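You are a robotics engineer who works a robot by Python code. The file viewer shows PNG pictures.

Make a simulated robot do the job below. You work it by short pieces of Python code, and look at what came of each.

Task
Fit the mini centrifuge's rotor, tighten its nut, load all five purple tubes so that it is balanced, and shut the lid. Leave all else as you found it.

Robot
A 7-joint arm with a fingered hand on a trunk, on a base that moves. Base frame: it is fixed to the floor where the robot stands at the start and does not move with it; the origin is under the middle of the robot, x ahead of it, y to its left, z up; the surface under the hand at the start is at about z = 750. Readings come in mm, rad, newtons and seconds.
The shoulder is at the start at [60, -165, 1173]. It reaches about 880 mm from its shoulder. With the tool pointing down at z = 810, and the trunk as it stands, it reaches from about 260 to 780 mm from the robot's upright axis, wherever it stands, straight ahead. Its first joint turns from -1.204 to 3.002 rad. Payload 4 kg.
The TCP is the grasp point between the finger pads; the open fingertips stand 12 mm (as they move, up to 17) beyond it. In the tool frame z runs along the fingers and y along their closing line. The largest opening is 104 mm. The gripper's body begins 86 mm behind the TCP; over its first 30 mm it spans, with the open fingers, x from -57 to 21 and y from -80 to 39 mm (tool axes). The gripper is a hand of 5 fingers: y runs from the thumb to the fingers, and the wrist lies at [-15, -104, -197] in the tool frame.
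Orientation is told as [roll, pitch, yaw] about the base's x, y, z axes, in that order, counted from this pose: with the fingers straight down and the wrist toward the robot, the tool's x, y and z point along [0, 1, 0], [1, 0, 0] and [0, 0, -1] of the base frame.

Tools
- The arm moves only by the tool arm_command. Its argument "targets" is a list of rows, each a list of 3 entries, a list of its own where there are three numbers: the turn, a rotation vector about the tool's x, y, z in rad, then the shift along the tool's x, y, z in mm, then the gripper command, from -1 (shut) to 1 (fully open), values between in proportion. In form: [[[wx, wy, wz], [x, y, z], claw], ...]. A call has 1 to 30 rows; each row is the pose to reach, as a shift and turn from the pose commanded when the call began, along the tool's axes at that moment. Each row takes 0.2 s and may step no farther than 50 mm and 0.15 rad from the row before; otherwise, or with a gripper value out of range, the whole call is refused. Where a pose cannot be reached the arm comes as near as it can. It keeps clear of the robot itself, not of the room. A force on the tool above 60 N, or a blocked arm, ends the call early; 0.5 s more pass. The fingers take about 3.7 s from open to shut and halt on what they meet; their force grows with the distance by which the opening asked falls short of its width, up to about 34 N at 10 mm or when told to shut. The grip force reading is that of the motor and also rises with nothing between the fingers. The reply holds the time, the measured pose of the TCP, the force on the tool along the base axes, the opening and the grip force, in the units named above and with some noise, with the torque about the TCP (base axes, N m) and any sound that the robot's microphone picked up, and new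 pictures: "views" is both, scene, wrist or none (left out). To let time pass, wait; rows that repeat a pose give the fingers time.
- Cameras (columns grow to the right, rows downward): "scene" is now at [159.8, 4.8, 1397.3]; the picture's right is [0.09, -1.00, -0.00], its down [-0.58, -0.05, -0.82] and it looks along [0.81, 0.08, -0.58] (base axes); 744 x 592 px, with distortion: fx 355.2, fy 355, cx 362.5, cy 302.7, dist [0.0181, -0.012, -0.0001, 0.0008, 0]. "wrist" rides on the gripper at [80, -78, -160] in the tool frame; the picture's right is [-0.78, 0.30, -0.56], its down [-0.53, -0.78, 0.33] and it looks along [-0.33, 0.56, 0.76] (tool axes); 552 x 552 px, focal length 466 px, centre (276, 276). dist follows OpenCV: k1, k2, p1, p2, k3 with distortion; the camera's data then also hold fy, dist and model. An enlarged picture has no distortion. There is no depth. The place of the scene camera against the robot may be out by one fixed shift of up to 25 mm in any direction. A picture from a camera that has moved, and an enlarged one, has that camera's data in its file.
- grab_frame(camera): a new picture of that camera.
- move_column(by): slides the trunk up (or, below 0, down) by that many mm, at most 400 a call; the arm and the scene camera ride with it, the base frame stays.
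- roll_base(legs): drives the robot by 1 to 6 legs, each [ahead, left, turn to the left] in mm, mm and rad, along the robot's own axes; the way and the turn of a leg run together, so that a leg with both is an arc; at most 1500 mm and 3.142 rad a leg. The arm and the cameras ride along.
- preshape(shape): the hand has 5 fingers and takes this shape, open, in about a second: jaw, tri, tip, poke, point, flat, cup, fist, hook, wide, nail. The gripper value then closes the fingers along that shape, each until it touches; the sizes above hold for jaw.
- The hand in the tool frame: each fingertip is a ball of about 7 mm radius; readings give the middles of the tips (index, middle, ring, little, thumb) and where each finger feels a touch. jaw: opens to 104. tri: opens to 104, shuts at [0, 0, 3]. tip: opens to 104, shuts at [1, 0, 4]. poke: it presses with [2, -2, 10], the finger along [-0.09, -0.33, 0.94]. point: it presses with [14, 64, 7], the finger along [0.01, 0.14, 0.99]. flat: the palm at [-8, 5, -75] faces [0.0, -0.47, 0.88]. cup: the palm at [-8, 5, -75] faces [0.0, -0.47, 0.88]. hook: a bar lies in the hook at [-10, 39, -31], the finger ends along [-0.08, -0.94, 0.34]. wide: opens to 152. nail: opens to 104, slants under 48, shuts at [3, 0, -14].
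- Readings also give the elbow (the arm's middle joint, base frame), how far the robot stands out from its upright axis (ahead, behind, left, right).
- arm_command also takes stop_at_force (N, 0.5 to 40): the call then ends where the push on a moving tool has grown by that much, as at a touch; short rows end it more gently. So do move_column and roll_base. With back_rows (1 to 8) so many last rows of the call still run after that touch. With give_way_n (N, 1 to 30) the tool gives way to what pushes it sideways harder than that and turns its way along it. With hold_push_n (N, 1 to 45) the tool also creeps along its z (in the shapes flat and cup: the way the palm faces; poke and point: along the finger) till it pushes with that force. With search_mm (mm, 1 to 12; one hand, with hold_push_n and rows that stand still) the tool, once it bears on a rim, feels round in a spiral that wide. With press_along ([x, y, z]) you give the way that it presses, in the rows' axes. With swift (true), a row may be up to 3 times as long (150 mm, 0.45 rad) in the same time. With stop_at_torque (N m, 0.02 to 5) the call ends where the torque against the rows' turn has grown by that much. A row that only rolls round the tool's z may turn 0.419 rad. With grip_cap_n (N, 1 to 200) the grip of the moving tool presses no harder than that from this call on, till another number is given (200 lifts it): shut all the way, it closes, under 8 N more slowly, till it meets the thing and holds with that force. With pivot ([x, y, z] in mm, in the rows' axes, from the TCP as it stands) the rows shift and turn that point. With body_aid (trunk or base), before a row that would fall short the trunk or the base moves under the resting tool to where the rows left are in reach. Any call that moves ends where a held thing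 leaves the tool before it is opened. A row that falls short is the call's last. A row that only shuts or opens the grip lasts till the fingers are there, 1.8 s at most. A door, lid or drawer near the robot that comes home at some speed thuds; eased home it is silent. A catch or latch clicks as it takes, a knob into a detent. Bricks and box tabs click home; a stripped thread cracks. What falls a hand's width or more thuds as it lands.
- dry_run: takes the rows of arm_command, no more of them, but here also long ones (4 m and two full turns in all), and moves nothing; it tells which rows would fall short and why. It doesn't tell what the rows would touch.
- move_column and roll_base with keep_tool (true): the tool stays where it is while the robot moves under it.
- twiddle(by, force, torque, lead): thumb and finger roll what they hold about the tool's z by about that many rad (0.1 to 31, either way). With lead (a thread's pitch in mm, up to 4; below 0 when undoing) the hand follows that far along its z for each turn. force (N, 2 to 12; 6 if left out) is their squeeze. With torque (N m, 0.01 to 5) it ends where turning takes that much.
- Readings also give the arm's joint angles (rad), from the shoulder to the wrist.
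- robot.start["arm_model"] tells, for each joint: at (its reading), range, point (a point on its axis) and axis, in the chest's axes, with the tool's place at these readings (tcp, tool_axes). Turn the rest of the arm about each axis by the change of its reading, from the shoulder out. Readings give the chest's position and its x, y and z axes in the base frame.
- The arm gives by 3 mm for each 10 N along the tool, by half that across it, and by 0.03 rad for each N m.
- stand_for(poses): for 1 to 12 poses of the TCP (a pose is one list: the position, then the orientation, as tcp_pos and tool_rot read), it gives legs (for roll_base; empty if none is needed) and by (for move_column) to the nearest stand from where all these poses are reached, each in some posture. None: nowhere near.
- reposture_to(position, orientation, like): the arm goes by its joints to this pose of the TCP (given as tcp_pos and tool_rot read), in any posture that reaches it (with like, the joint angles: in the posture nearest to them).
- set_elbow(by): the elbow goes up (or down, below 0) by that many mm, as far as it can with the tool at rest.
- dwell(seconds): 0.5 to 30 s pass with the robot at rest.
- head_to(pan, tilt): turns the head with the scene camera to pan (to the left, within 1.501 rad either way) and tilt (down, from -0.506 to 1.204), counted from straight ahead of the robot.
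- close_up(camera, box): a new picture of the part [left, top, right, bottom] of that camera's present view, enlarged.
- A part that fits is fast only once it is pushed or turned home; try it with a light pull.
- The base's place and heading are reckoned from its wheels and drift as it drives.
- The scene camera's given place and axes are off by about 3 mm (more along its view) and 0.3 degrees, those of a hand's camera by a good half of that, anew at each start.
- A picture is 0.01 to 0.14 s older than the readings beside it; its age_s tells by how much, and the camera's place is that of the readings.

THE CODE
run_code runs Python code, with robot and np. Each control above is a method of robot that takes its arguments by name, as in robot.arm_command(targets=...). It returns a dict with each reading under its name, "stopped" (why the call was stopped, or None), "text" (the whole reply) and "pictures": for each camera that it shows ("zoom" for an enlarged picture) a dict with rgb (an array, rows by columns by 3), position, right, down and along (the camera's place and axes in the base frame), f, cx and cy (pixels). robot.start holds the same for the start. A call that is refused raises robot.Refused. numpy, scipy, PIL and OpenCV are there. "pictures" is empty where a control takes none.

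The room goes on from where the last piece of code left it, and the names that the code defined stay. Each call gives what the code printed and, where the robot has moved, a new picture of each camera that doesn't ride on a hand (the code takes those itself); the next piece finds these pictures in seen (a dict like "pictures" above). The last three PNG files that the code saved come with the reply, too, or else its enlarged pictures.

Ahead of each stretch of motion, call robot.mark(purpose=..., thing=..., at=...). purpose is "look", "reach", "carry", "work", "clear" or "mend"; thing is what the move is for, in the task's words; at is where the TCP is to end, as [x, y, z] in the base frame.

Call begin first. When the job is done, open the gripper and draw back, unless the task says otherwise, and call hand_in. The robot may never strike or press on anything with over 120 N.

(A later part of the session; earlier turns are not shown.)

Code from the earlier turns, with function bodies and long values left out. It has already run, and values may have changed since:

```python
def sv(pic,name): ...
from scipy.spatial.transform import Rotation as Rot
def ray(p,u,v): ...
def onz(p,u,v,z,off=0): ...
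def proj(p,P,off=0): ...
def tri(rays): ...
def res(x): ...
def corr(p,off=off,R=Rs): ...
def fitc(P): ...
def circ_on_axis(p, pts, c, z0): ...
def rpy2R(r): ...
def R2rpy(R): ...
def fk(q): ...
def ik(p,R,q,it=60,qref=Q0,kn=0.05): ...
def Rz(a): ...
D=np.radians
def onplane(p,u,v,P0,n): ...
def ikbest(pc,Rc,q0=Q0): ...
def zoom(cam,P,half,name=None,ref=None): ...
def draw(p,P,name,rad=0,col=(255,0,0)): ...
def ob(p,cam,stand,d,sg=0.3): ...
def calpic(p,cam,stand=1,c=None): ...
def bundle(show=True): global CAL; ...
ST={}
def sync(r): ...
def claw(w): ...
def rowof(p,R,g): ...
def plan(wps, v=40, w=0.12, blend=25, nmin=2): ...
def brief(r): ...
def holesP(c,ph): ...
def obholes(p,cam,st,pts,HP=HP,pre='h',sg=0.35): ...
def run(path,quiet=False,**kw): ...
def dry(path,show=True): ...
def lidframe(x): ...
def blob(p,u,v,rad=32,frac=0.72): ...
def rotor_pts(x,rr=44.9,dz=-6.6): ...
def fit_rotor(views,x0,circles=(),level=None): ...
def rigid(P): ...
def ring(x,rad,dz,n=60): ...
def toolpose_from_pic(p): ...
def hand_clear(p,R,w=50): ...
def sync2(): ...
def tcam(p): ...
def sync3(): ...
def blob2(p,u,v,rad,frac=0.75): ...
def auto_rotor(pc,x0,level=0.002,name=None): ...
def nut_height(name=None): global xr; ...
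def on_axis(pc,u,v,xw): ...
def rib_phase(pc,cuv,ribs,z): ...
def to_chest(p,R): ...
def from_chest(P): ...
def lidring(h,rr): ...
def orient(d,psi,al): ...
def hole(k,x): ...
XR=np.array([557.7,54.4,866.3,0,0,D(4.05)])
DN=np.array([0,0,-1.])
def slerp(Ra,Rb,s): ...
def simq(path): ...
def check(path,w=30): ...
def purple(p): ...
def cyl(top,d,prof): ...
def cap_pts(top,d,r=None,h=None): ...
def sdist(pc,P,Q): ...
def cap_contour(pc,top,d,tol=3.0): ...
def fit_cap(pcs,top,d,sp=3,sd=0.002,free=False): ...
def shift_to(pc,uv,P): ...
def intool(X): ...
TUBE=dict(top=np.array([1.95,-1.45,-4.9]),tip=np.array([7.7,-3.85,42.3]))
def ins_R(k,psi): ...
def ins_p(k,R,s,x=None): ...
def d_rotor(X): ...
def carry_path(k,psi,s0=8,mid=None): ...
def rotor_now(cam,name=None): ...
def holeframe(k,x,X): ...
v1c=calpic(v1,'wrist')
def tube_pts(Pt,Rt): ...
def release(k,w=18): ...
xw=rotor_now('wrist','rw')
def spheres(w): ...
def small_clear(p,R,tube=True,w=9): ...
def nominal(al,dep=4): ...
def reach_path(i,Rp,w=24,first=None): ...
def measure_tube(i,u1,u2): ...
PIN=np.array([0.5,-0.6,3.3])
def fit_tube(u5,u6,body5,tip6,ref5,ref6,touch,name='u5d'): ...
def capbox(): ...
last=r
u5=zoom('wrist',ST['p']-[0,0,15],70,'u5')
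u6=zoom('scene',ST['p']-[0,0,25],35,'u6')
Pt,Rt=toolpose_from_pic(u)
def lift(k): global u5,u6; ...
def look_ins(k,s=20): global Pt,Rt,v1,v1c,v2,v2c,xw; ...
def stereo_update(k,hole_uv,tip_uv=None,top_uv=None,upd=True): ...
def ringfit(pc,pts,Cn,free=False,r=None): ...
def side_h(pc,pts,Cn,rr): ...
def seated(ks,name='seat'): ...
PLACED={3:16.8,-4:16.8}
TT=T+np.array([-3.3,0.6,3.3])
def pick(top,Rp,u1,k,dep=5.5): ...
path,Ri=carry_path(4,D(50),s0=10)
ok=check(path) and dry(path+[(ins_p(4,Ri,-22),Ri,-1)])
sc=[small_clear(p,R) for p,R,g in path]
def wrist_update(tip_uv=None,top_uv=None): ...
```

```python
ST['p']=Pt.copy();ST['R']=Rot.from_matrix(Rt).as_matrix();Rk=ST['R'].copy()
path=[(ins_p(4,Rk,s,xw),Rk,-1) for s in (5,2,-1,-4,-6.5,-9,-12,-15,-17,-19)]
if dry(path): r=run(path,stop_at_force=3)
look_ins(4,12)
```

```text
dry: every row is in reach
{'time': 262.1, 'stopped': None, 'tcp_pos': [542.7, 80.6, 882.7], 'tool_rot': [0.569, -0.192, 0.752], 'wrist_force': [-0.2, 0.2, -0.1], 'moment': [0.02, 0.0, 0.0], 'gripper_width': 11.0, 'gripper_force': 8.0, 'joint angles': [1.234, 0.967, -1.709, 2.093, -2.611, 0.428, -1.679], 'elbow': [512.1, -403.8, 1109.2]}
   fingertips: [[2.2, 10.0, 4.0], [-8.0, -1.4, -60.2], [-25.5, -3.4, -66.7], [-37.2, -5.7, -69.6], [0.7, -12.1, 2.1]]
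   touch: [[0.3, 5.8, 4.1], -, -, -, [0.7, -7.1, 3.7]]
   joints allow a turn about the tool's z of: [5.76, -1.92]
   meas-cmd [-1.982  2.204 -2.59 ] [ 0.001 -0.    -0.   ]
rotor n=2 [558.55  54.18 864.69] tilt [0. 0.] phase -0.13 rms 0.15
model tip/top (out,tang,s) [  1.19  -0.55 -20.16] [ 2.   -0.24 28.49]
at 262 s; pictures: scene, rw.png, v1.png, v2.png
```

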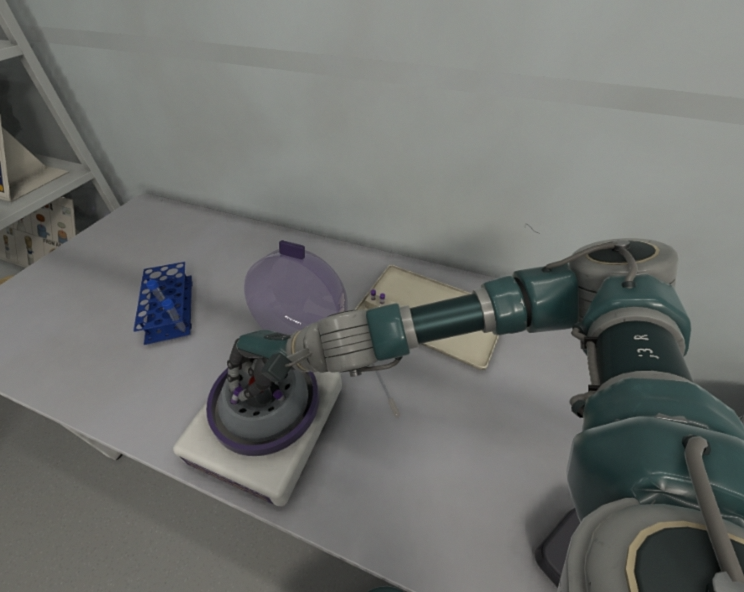

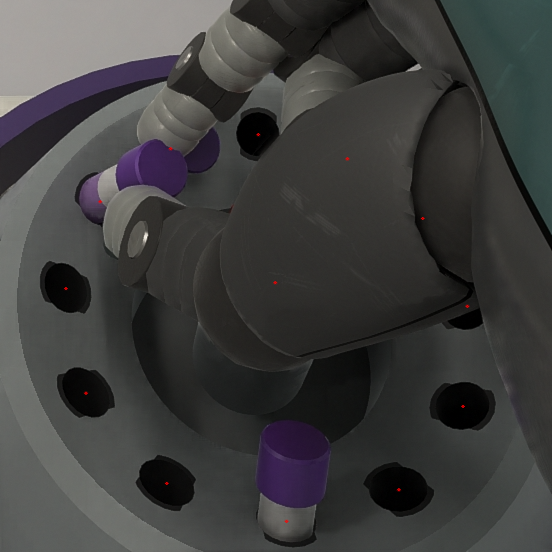

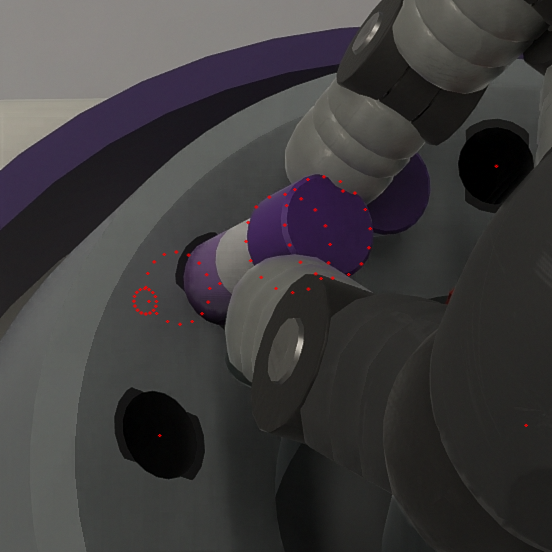

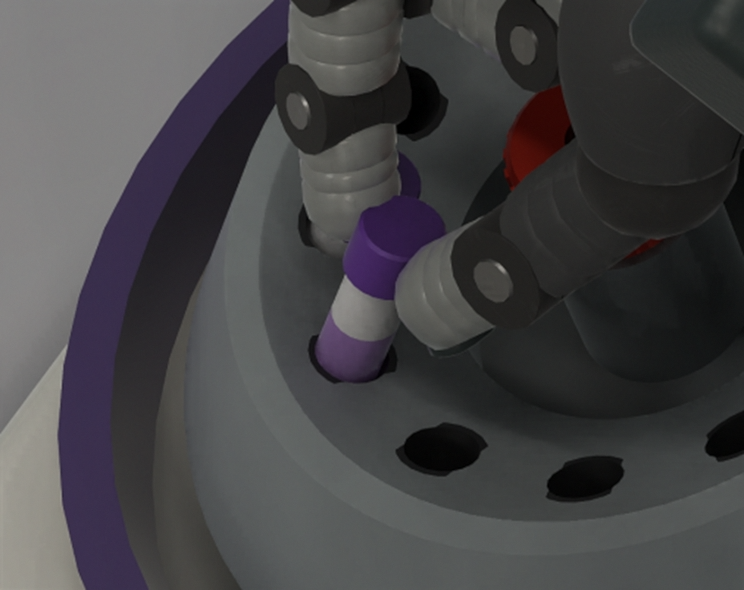

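```python
robot.mark(purpose='clear',thing='purple tube',at=list(map(float,ST['p']+[5,-8,40])))
r=run([(ST['p'],ST['R'],claw(17))]);sync3()
seated([3,4,-4])
```

```text
{'time': 263.4, 'stopped': None, 'tcp_pos': [542.9, 80.5, 882.7], 'tool_rot': [0.569, -0.192, 0.752], 'wrist_force': [-0.6, 0.2, 0.4], 'moment': [-0.01, 0.0, -0.02], 'gripper_width': 17.8, 'gripper_force': 0.3, 'joint angles': [1.234, 0.969, -1.709, 2.093, -2.611, 0.428, -1.677], 'elbow': [516.0, -404.3, 1106.9]}
   mean force: [0.25, 0.07, 0.39]
   fingertips: [[2.0, 13.7, 2.9], [-8.0, -1.4, -60.2], [-25.0, -5.8, -64.9], [-37.2, -5.7, -69.6], [-0.4, -14.8, 2.5]]
   joints allow a turn about the tool's z of: [5.76, -1.92]
   meas-cmd [-0.37   0.415 -0.661] [ 0.001 -0.    -0.   ]
rotor n=1 [557.77  54.28 866.32] tilt [-0. -0.] phase -0.18 rms 0.01
  hole 3 top at s=18.1 miss 1.0 view angle 23
  hole 4 top at s=20.3 miss 0.0 view angle 35
  hole -4 top at s=17.1 miss 0.2 view angle 56
rotor n=0 [557.7  54.4 866.3] tilt [0. 0.] phase -0.15 rms 0.0
  hole 3 top at s=17.8 miss 1.6 view angle 32
  hole 4 top at s=18.7 miss 1.0 view angle 46
  hole -4 top at s=18.1 miss 0.6 view angle 62
at 263 s; pictures: scene, seatw.png, seats.png
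```

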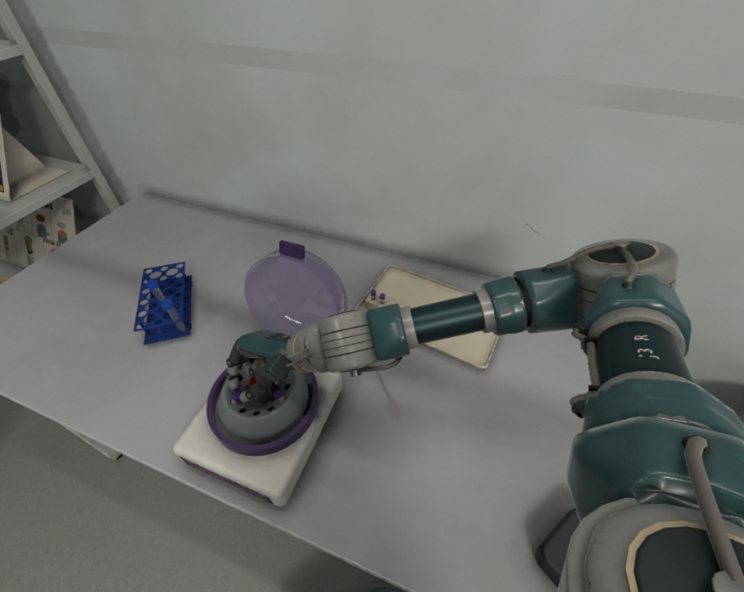

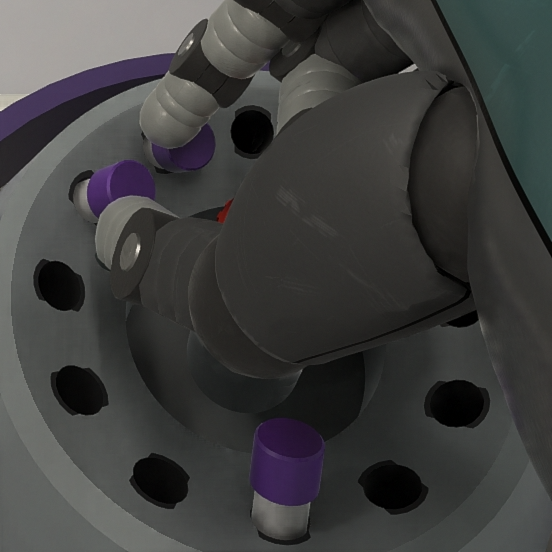

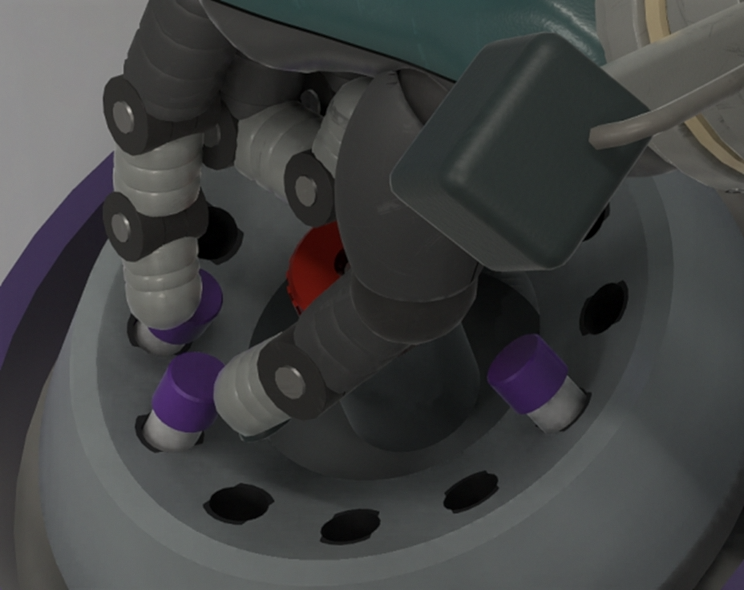

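```python
PLACED[4]=16.8
def retreat_rows(k,w=17):
    P,d=hole(k,XR);p0=ST['p'].copy();R=ST['R']
    return [(p0-d*a+[0,0,b],R,claw(w)) for a,b in ((2,2),(6,9),(9,22),(10,34))]
def joined(first,fn):
    sv_=dict(ST);ST['p'],ST['R'],ST['g']=first[-1];p=fn();ST.update(sv_);return first+p
Rp=orient(DN,D(-15),D(-22))
first=retreat_rows(4)
path=joined(first,lambda:reach_path(1,Rp))
ok=check(path);sc=[small_clear(p,R,False,20) for p,R,g in path];print(sc,'at grasp',hand_clear(TT[1]-[0,0,5]-Rp@PIN,Rp,24))
if ok and min(sc[1:])>3:
    robot.mark(purpose='reach',thing='purple tube',at=list(map(float,TT[1])))
    r=run(path);sync3()
    u1=zoom('wrist',TT[1]+[0,0,8],75,'u1');u2=zoom('scene',TT[1]+[0,-10,10],35,'u2')
    u1c=measure_tube(1,u1,u2)
    v3=zoom('scene',XR[:3],45,'v3')
```

```text
24 clear [55, 61, 53, 46, 44, 39, 30, 27, 22, 20, 29, 29, 50, 79, 113, 151, 159, 150, 140, 131, 109, 78, 58, 49]
margins [0.27, 0.31, 0.36, 0.37, 0.34, 0.29, 0.22, 0.16, 0.12, 0.08, 0.06, 0.07, 0.09, 0.13, 0.2, 0.28, 0.39, 0.51, 0.6, 0.59, 0.55, 0.49, 0.46, 0.45] end [ 1.41  1.13 -1.88  1.57 -2.42  0.65 -1.36] [ 492. -445. 1148.]
dry: every row is in reach
[4.2, 9.5, 20.2, 31.8, 31.2, 32.7, 31.9, 38.4, 45.7, 58.1, 78.1, 85.1, 98.7, 123.2, 152.4, 181.2, 201.4, 209.6, 217.1, 221.8, 209.9, 187.2, 173.4, 167.2] at grasp 39
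{'time': 268.7, 'stopped': None, 'tcp_pos': [814.3, -179.9, 830.4], 'tool_rot': [0.388, -0.001, -0.263], 'wrist_force': [-1.8, 0.2, -0.8], 'moment': [0.0, 0.0, 0.04], 'gripper_width': 25.0, 'gripper_force': 0.1, 'joint angles': [1.382, 1.136, -1.834, 1.588, -2.429, 0.675, -1.36], 'elbow': [489.1, -445.3, 1145.1]}
   fingertips: [[0.8, 19.5, 3.8], [-8.4, -4.1, -46.7], [-24.7, -7.4, -55.0], [-37.2, -7.5, -61.5], [-0.4, -19.0, 3.9]]
   joints allow a turn about the tool's z of: [2.269, -2.094]
   meas-cmd [-0.804  0.026  0.962] [ 0.004 -0.002 -0.001]
1 wrist@z [ 1.2 -0.8  0. ] r 6.24 by size [-0.2 -0.2  3.9] scene@z [ 1.  -0.4  0. ] stereo [ 1.3 -0.7 -0.4] [0.2, 0.2]
0 wrist@z [ 1.1 -1.   0. ] r 6.22 by size [ 0.3 -0.9  2.1] scene@z [ 1.1 -0.4  0. ] stereo [ 1.2 -0.7 -0.2] [0.3, 0.3]
[ 815.724 -180.033  830.287] [814.3, -179.9, 830.4]
at 269 s; pictures: scene, u1.png, u2.png, v3.png
```

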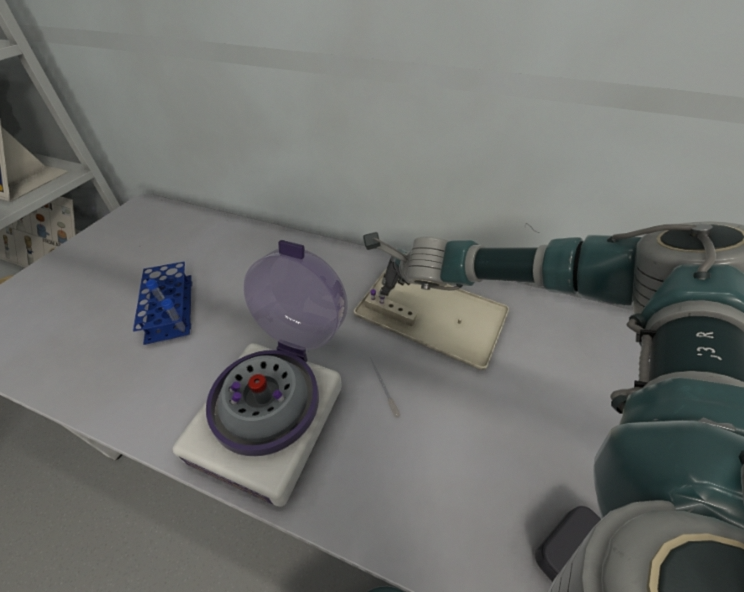

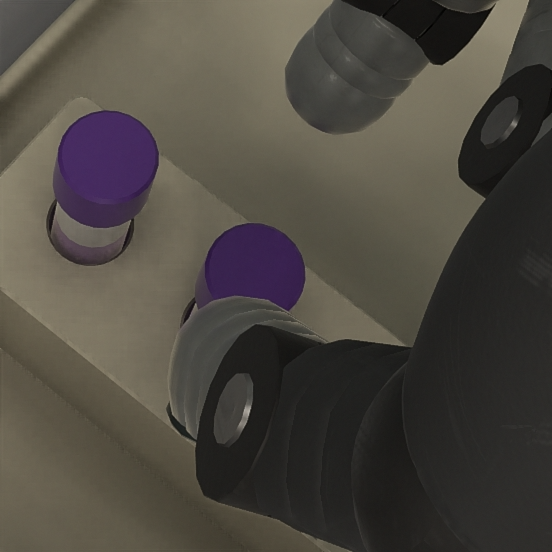

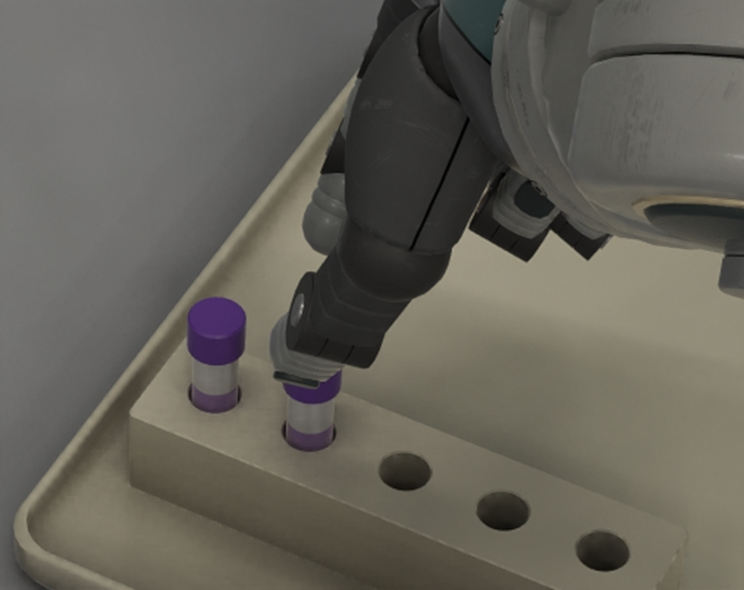

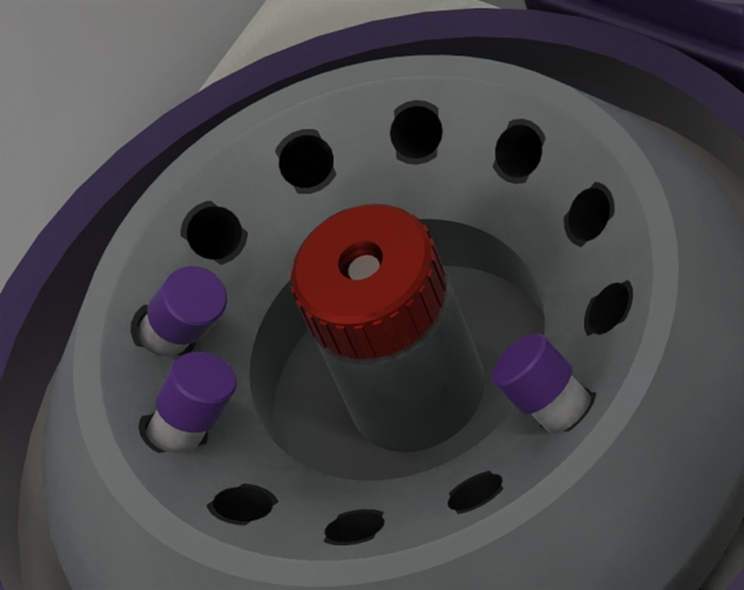

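```python
xs=auto_rotor(calpic(v3,'scene'),XR)
print(pick(TT[1]+[1.6,-0.8,-1.2],Rp,u1,-3))
```

```text
rotor n=6 [558.14  54.42 867.8 ] tilt [0. 0.] phase -0.23 rms 0.12
cap rel pinch [ 0.362  0.064 -0.896] pose err [-0.905  0.672 -0.9  ]
{'time': 272.4, 'stopped': None, 'tcp_pos': [815.2, -180.4, 800.2], 'tool_rot': [0.388, -0.001, -0.263], 'wrist_force': [0.4, -0.4, 0.2], 'moment': [-0.02, -0.01, 0.02], 'gripper_width': 8.6, 'gripper_force': 7.8, 'joint angles': [1.314, 1.108, -1.827, 1.541, -2.498, 0.632, -1.3], 'elbow': [491.8, -442.0, 1133.1]}
   mean force: [0.23, 0.11, 0.11]
   fingertips: [[1.3, 8.7, 4.3], [-8.8, -2.8, -54.9], [-25.8, -6.8, -61.8], [-35.5, -7.1, -68.8], [0.4, -13.8, 3.1]]
   touch: [[0.7, 5.2, 3.2], -, -, -, [-0.6, -7.6, 1.9]]
   joints allow a turn about the tool's z of: [2.094, -2.094]
   meas-cmd [-0.599 -0.346  0.362] [ 0.001 -0.001 -0.   ]
cap top in tool [ 2.703 -2.613 -2.687] axis [-0.376 -0.001  0.927]
{'time': 274.2, 'stopped': None, 'tcp_pos': [814.6, -181.5, 852.3], 'tool_rot': [0.386, 0.006, -0.264], 'wrist_force': [-0.3, 0.4, 0.1], 'moment': [-0.03, -0.01, 0.0], 'gripper_width': 9.3, 'gripper_force': 7.7, 'joint angles': [1.461, 1.159, -1.862, 1.62, -2.353, 0.709, -1.417], 'elbow': [487.3, -454.4, 1157.5]}
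   fingertips: [[1.3, 8.7, 4.3], [-7.8, -2.3, -59.3], [-24.9, -5.1, -64.7], [-37.4, -4.4, -69.8], [0.4, -13.8, 3.1]]
   touch: [[0.7, 5.3, 4.1], -, -, -, [0.7, -8.3, 1.9]]
   joints allow a turn about the tool's z of: [2.269, -0.524]
   meas-cmd [-0.815 -0.981 -0.917] [ 0.001  0.007 -0.001]
True
at 274 s; pictures: scene, u3.png, u5.png, u6.png
```

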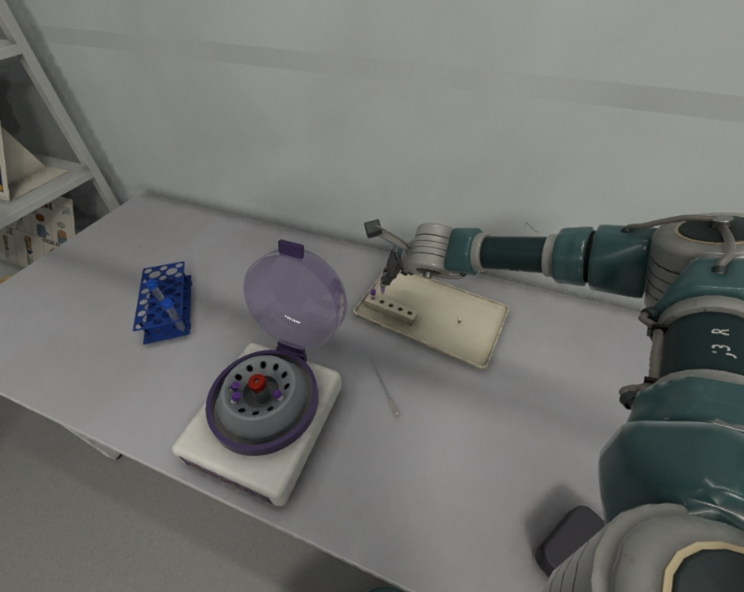

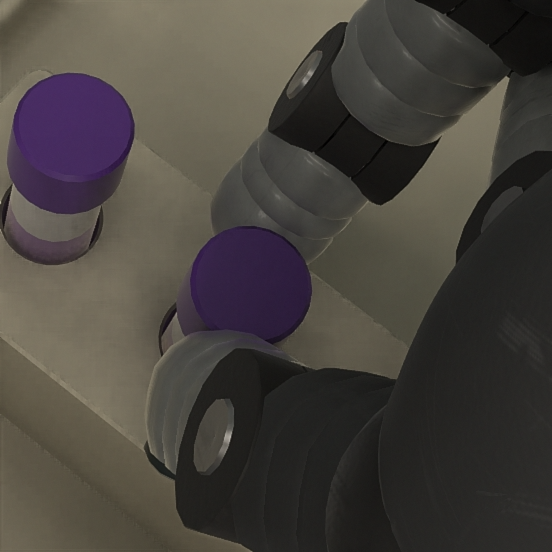

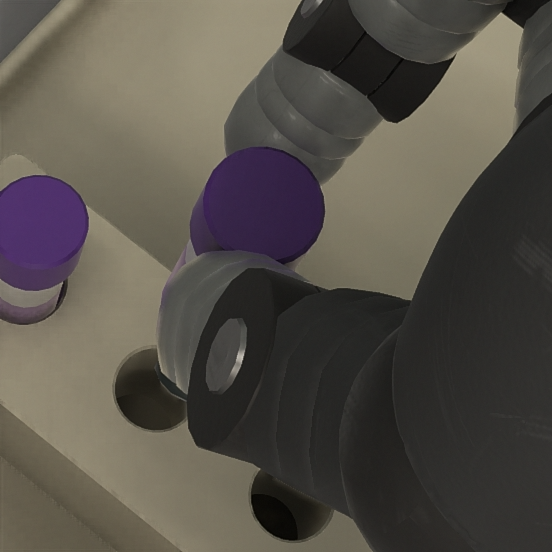

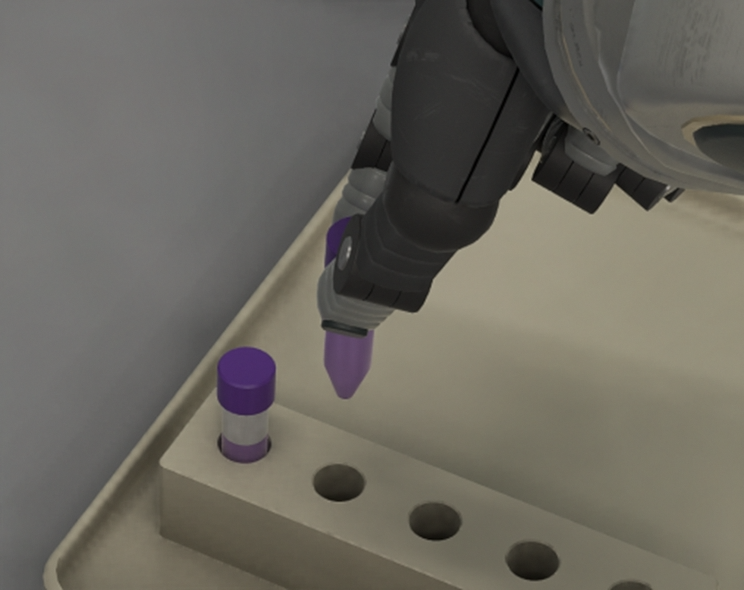

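```python
fit_tube(u5,u6,[(161,300),(165,284),(177,263),(190,241)],(345,391.5),(157,388),(339,482.5),np.array([0.4,-1.8,3.0]))
for ps in (0,10,20,30,35,40,45,50,55):
    R=ins_R(-3,D(ps));m=ikbest(*to_chest(ins_p(-3,R,-15),R),q0=np.array(last['joint angles']))
    print('psi',ps,'ik %.2f'%m[0],[small_clear(ins_p(-3,R,s),R,False) for s in (8,4,0,-4,-8,-12)],[(s,small_clear(ins_p(-3,R,s),R,False),small_clear(ins_p(-3,R,s),R,False,17)) for s in (-16,-18,-20,-24)])
```

```text
ref [ 816.266 -177.901  778.995] [0.3, 0.3]
shift [ 0.007  0.595 -0.069]
{'top': array([ 3.08 , -2.345, -2.486]), 'tip': array([-13.577,  -0.815,  42.185])} world axis [ 0.03   0.022 -0.999] res [-0.1  0.6  0.  -0.8 -1.1 -0.4  1.3 -0.7  0.5  0.2]
psi 0 ik 0.23 [11.2, 8.8, 7.0, 6.1, 6.4, 5.1] [(-16, 1.4, 0.3), (-18, -0.4, -1.6), (-20, -2.1, -3.5), (-24, -4.2, -7.4)]
psi 10 ik 0.32 [10.1, 7.9, 6.4, 5.9, 6.7, 5.3] [(-16, 1.6, 0.5), (-18, -0.1, -1.4), (-20, -1.6, -3.3), (-24, -3.3, -5.9)]
psi 20 ik 0.42 [8.8, 6.3, 4.7, 4.2, 5.1, 5.6] [(-16, 2.1, 1.0), (-18, 0.5, -0.8), (-20, -0.9, -2.4), (-24, -2.3, -4.1)]
psi 30 ik 0.51 [7.5, 4.8, 2.9, 2.4, 3.4, 5.3] [(-16, 2.8, 1.9), (-18, 1.4, 0.4), (-20, 0.1, -0.9), (-24, -1.0, -2.1)]
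psi 35 ik 0.55 [6.9, 4.1, 2.0, 1.4, 2.6, 4.0] [(-16, 3.2, 2.6), (-18, 1.9, 1.2), (-20, 0.7, 0.0), (-24, -0.3, -1.0)]
psi 40 ik 0.57 [6.3, 3.3, 1.1, 0.5, 1.7, 2.8] [(-16, 3.8, 3.3), (-18, 2.4, 2.0), (-20, 1.4, 1.0), (-24, 0.4, 0.1)]
psi 45 ik 0.60 [5.8, 2.7, 0.2, -0.5, 0.6, 1.4] [(-16, 2.6, 3.8), (-18, 3.1, 2.9), (-20, 2.1, 2.0), (-24, 1.2, 1.2)]
psi 50 ik 0.63 [5.3, 2.1, -0.6, -1.6, -1.0, 0.1] [(-16, 0.9, 2.1), (-18, 1.6, 2.7), (-20, 2.3, 3.0), (-24, 2.0, 2.3)]
psi 55 ik 0.66 [4.9, 1.6, -1.4, -2.6, -2.5, -1.6] [(-16, -0.9, 0.2), (-18, -0.2, 0.7), (-20, 0.5, 1.3), (-24, 1.9, 2.5)]
at 274 s; pictures: u5d.png, u6d.png
```

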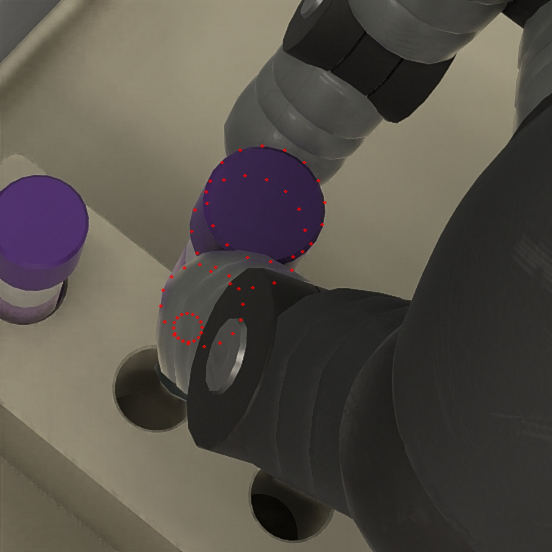

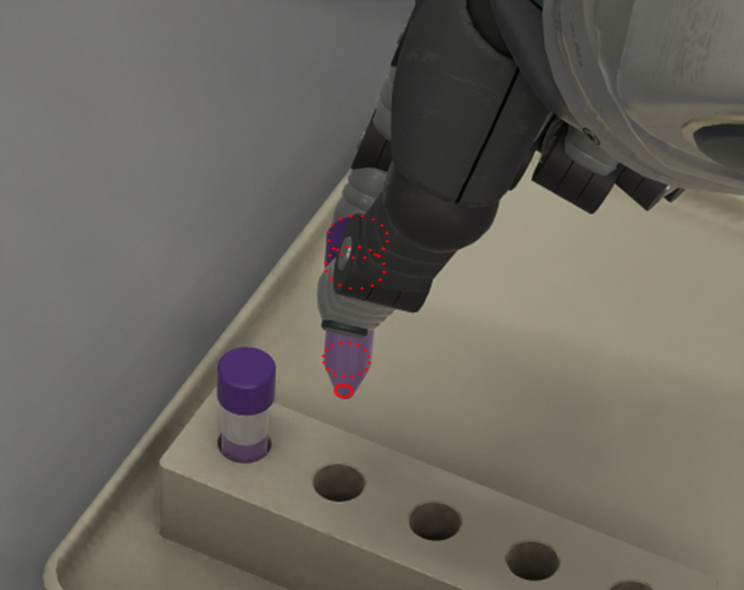

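```python
XR[:3]=[557.7,54.3,866.3];XR[5]=D(-0.2)
path,Ri=carry_path(-3,D(20),s0=11);ok=check(path) and dry(path+[(ins_p(-3,Ri,-22),Ri,-1)]);sc=[small_clear(p,R) for p,R,g in path];print(sc)
if ok and min(sc)>4:
    r=run(path);look_ins(-3)
```

```text
18 clear [68, 83, 109, 137, 153, 160, 160, 139, 103, 70, 40, 27, 30, 26, 45, 57, 60, 60]
margins [0.52, 0.52, 0.54, 0.57, 0.59, 0.47, 0.35, 0.26, 0.17, 0.11, 0.08, 0.08, 0.11, 0.2, 0.34, 0.35, 0.36, 0.38] end [ 1.58  0.5  -1.77  1.97 -2.08  1.63 -1.55] [ 568. -248. 1178.]
dry: every row is in reach
dry: every row is in reach
[182.0, 189.6, 204.3, 220.0, 222.7, 213.7, 198.9, 172.6, 141.8, 112.7, 86.9, 67.9, 65.7, 56.3, 34.5, 24.7, 13.8, 6.7]
{'time': 278.4, 'stopped': None, 'tcp_pos': [559.5, 39.6, 905.4], 'tool_rot': [-0.241, 0.191, 0.218], 'wrist_force': [0.0, 0.3, -0.6], 'moment': [0.0, 0.0, 0.0], 'gripper_width': 8.9, 'gripper_force': 8.2, 'joint angles': [1.557, 0.499, -1.758, 1.981, -2.1, 1.658, -1.545], 'elbow': [567.4, -246.8, 1172.6]}
   fingertips: [[1.5, 9.4, 4.1], [-7.8, -2.3, -59.3], [-24.9, -5.1, -64.7], [-37.4, -4.4, -69.8], [1.6, -12.4, 3.4]]
   touch: [[1.0, 5.1, 4.2], -, -, -, [1.2, -6.4, 2.9]]
   joints allow a turn about the tool's z of: [5.061, -1.047]
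   meas-cmd [-0.872 -0.41  -0.272] [-0.003 -0.003 -0.002]
rotor n=6 [556.52  53.92 866.15] tilt [-0. -0.] phase -0.15 rms 0.09
model tip/top (out,tang,s) [-0.08 -0.78 11.52] [-0.41 -0.86 59.21]
at 278 s; pictures: scene, rw.png, v1.png, v2.png
```

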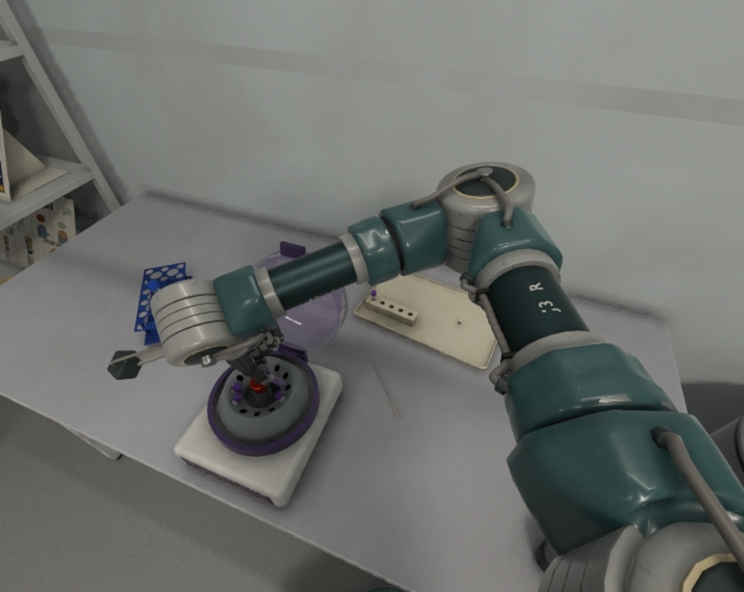

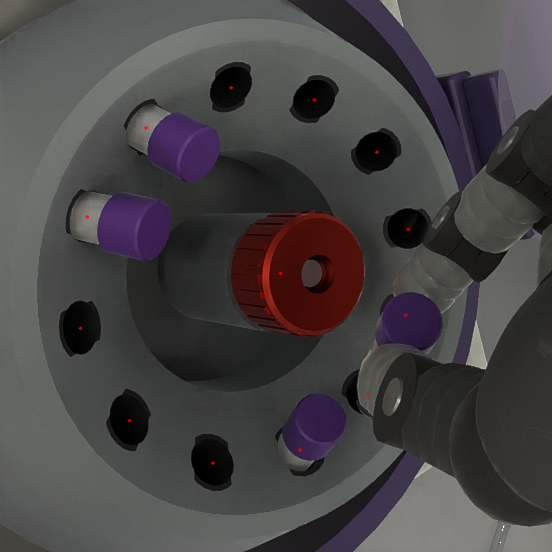

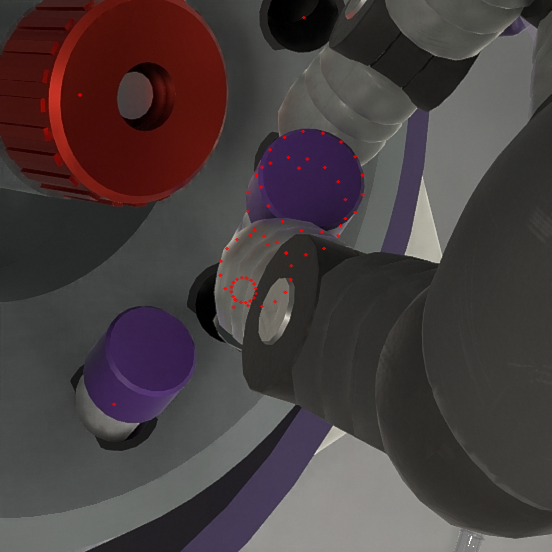

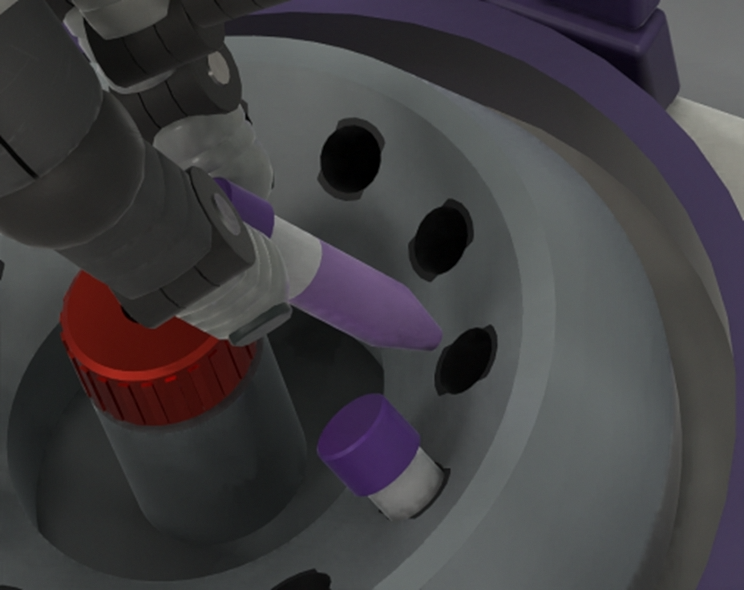

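```python
stereo_update(-3,(466,360),(435,341),(208,204))
hf=holeframe(-3,xw,Pt+Rt@TUBE['tip'])
if np.hypot(*hf[:2])<3:
    ST['p']=Pt.copy();ST['R']=Rot.from_matrix(Rt).as_matrix();Rk=ST['R'].copy();P,d=hole(-3,xw)
    path=[]
    for s,a in ((5,0),(2,0),(-1,0),(-4,0),(-6.5,1),(-9,3),(-12,6),(-15,9),(-17.5,11),(-20,12)):
        R=Rot.from_rotvec(-d*D(a)).as_matrix()@Rk;path.append((ins_p(-3,R,s,xw),R,-1))
    if dry(path): r=run(path,stop_at_force=3)
    look_ins(-3,12)
```

```text
shift [-1.976 -0.958 -1.329]
tip pred uv [413.8 336.5] stereo [-0.23  0.66  6.82] [0.1, 0.1] angle 43.0 tool [-15.42    0.756  46.461]
top pred uv [185.5 214.6] stereo [-0.17  1.58 55.53] [0.9, 0.9] angle 44.0 tool [0.98  0.04  0.588]
len 48.72174822799002
dry: every row is in reach
{'time': 280.9, 'stopped': None, 'tcp_pos': [560.1, 24.2, 882.5], 'tool_rot': [-0.199, 0.3, 0.402], 'wrist_force': [-0.5, -1.2, 0.1], 'moment': [0.01, -0.01, -0.04], 'gripper_width': 10.4, 'gripper_force': 8.2, 'joint angles': [1.524, 0.592, -1.77, 1.981, -2.075, 1.497, -1.773], 'elbow': [563.9, -276.5, 1163.7]}
   fingertips: [[1.5, 9.4, 4.1], [-7.8, -2.3, -59.3], [-24.9, -5.1, -64.7], [-37.4, -4.4, -69.8], [0.0, -12.9, 1.6]]
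   touch: [[0.6, 5.0, 4.1], -, -, -, [0.0, -8.4, 2.4]]
   joints allow a turn about the tool's z of: [5.236, -0.873]
   meas-cmd [ 2.243 -0.706 -1.249] [ 0.009 -0.002  0.001]
rotor n=6 [559.41  54.19 866.66] tilt [0. 0.] phase -0.06 rms 0.14
model tip/top (out,tang,s) [ -1.4    0.56 -20.72] [-1.12  1.45 27.99]
at 281 s; pictures: scene, rw.png, v1.png, v2.png
```

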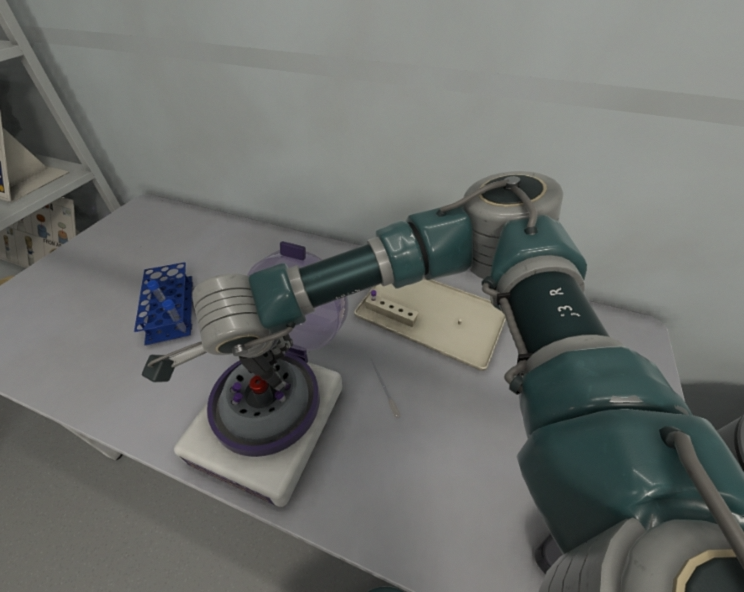

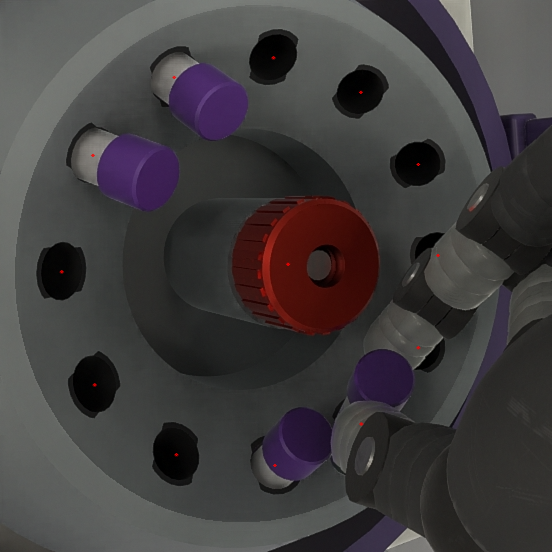

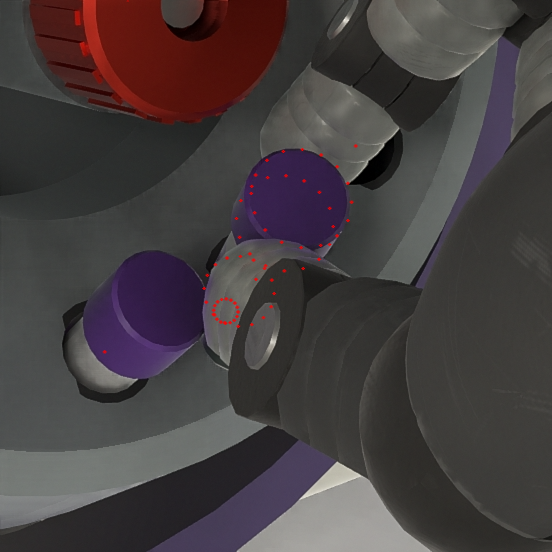

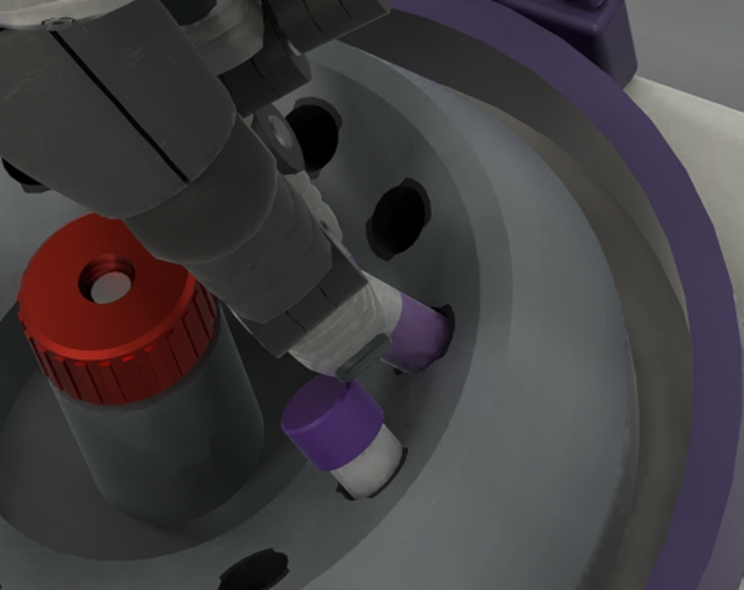

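```python
robot.mark(purpose='clear',thing='purple tube',at=list(map(float,ST['p']+[0,6,42])))
r=run([(ST['p'],ST['R'],claw(17))]);sync3()
seated([3,4,-4,-3])
```

```text
{'time': 282.0, 'stopped': None, 'tcp_pos': [560.1, 24.3, 882.7], 'tool_rot': [-0.199, 0.3, 0.402], 'wrist_force': [0.9, 0.5, -0.4], 'moment': [0.01, 0.04, 0.02], 'gripper_width': 14.7, 'gripper_force': 0.0, 'joint angles': [1.524, 0.592, -1.77, 1.981, -2.073, 1.497, -1.772], 'elbow': [563.9, -276.5, 1163.7]}
   mean force: [0.25, 0.3, 0.44]
   fingertips: [[0.4, 11.1, 3.7], [-7.8, -2.3, -59.3], [-24.9, -5.1, -64.7], [-37.4, -4.4, -69.8], [-0.7, -15.2, 2.1]]
   touch: [-, -, -, -, [3.9, -18.5, 11.7]]
   joints allow a turn about the tool's z of: [5.236, -0.873]
   meas-cmd [-0.617 -0.583 -0.088] [ 0.    -0.001 -0.001]
rotor n=6 [559.42  54.12 866.7 ] tilt [0. 0.] phase -0.05 rms 0.15
  hole 3 top at s=17.1 miss 0.2 view angle 47
  hole 4 top at s=17.0 miss 0.2 view angle 52
  hole -4 top at s=15.8 miss 1.0 view angle 33
  hole -3 top at s=17.0 miss 0.6 view angle 21
rotor n=1 [558.24  55.2  866.95] tilt [ 0. -0.] phase -1.02 rms 0.12
  hole 3 top at s=17.1 miss 0.8 view angle 32
  hole 4 top at s=18.6 miss 0.2 view angle 45
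  hole -4 top at s=15.9 miss 1.6 view angle 62
  hole -3 top at s=16.5 miss 1.0 view angle 55
at 282 s; pictures: scene, seatw.png, seats.png
```

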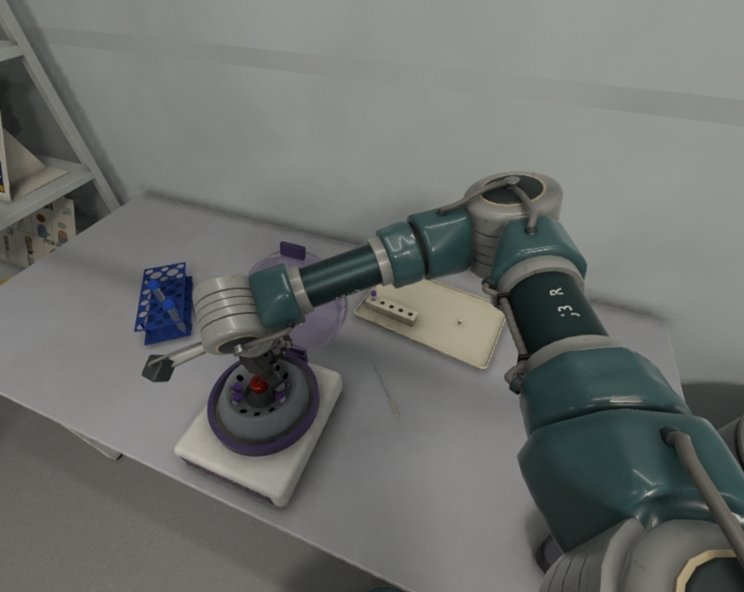

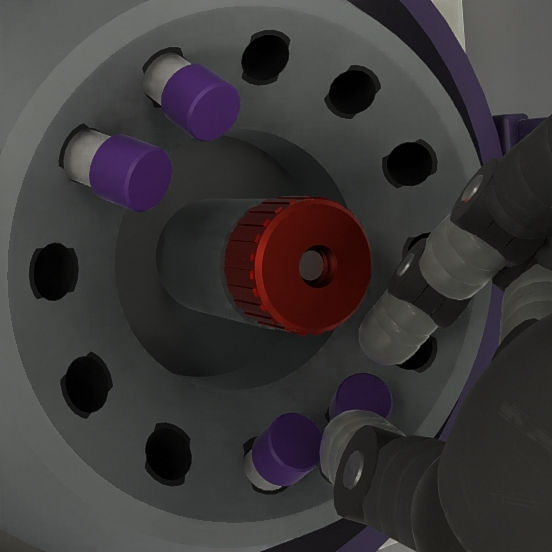

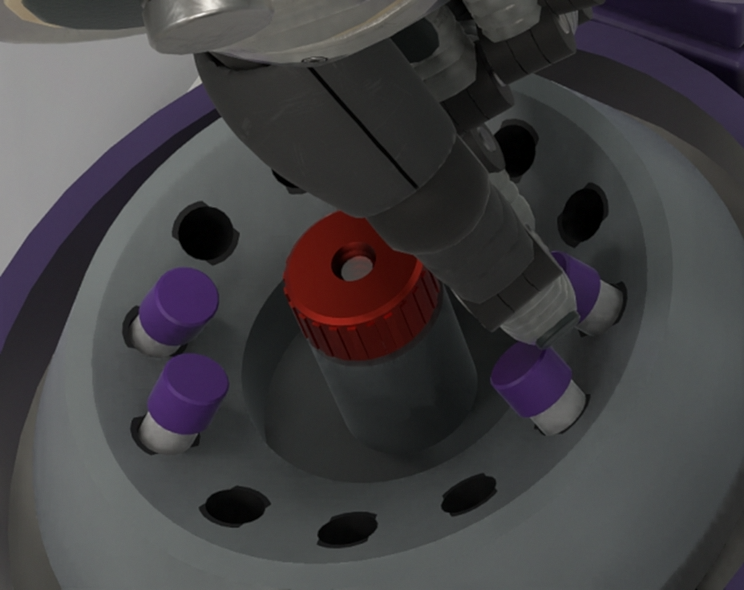

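```python
PLACED[-3]=16.8
Rp=orient(DN,D(-12),D(-22))
first=retreat_rows(-3)
path=joined(first,lambda:reach_path(0,Rp))
ok=check(path);sc=[small_clear(p,R,False,20) for p,R,g in path];print(sc,'at grasp',hand_clear(TT[0]-[0,0,5]-Rp@PIN,Rp,24))
if ok and min(sc[1:])>3:
    robot.mark(purpose='reach',thing='purple tube',at=list(map(float,TT[0])))
    r=run(path);sync3()
    u1=zoom('wrist',TT[0]+[0,0,8],75,'u1');u2=zoom('scene',TT[0]+[0,-10,10],35,'u2')
    u1c=measure_tube(0,u1,u2)
    v3=zoom('scene',XR[:3],45,'v3');xs=auto_rotor(calpic(v3,'scene'),XR)
```

```text
22 clear [47, 49, 48, 49, 47, 41, 18, 26, 26, 43, 73, 106, 143, 161, 156, 145, 140, 126, 99, 69, 49, 41]
margins [0.52, 0.5, 0.48, 0.46, 0.47, 0.36, 0.21, 0.13, 0.1, 0.1, 0.13, 0.19, 0.28, 0.38, 0.5, 0.63, 0.68, 0.67, 0.62, 0.56, 0.52, 0.51] end [ 1.38  1.07 -1.84  1.49 -2.35  0.61 -1.46] [ 502. -428. 1145.]
dry: every row is in reach
[5.5, 6.2, 17.0, 28.9, 31.9, 35.0, 52.0, 75.5, 83.9, 95.5, 118.4, 147.2, 176.3, 199.0, 209.7, 216.9, 227.5, 225.0, 205.8, 183.1, 169.8, 163.7] at grasp 32
{'time': 286.8, 'stopped': None, 'tcp_pos': [827.1, -159.8, 829.5], 'tool_rot': [0.375, -0.001, -0.207], 'wrist_force': [0.4, 0.5, 0.4], 'moment': [0.01, 0.0, -0.01], 'gripper_width': 21.8, 'gripper_force': 0.1, 'joint angles': [1.368, 1.079, -1.805, 1.518, -2.365, 0.656, -1.466], 'elbow': [502.5, -433.2, 1137.4]}
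   fingertips: [[-0.6, 19.4, 4.1], [-8.4, -4.1, -47.9], [-24.7, -7.2, -55.8], [-36.6, -7.6, -61.5], [-0.7, -19.3, 3.2]]
   joints allow a turn about the tool's z of: [2.094, -0.524]
   meas-cmd [-1.062 -0.016  0.037] [-0.009  0.001  0.002]
0 wrist@z [2.2 0.6 0. ] r 6.21 by size [1.2 0.9 2.6] scene@z [ 0.9 -0.2  0. ] stereo [ 3.1 -0.1 -2.3] [0.3, 0.3]
[ 828.39  -158.782  828.809] [827.1, -159.8, 829.5]
rotor n=5 [558.24  54.58 867.6 ] tilt [0. 0.] phase -0.23 rms 0.11
at 287 s; pictures: scene, u1.png, u2.png, v3.png
```

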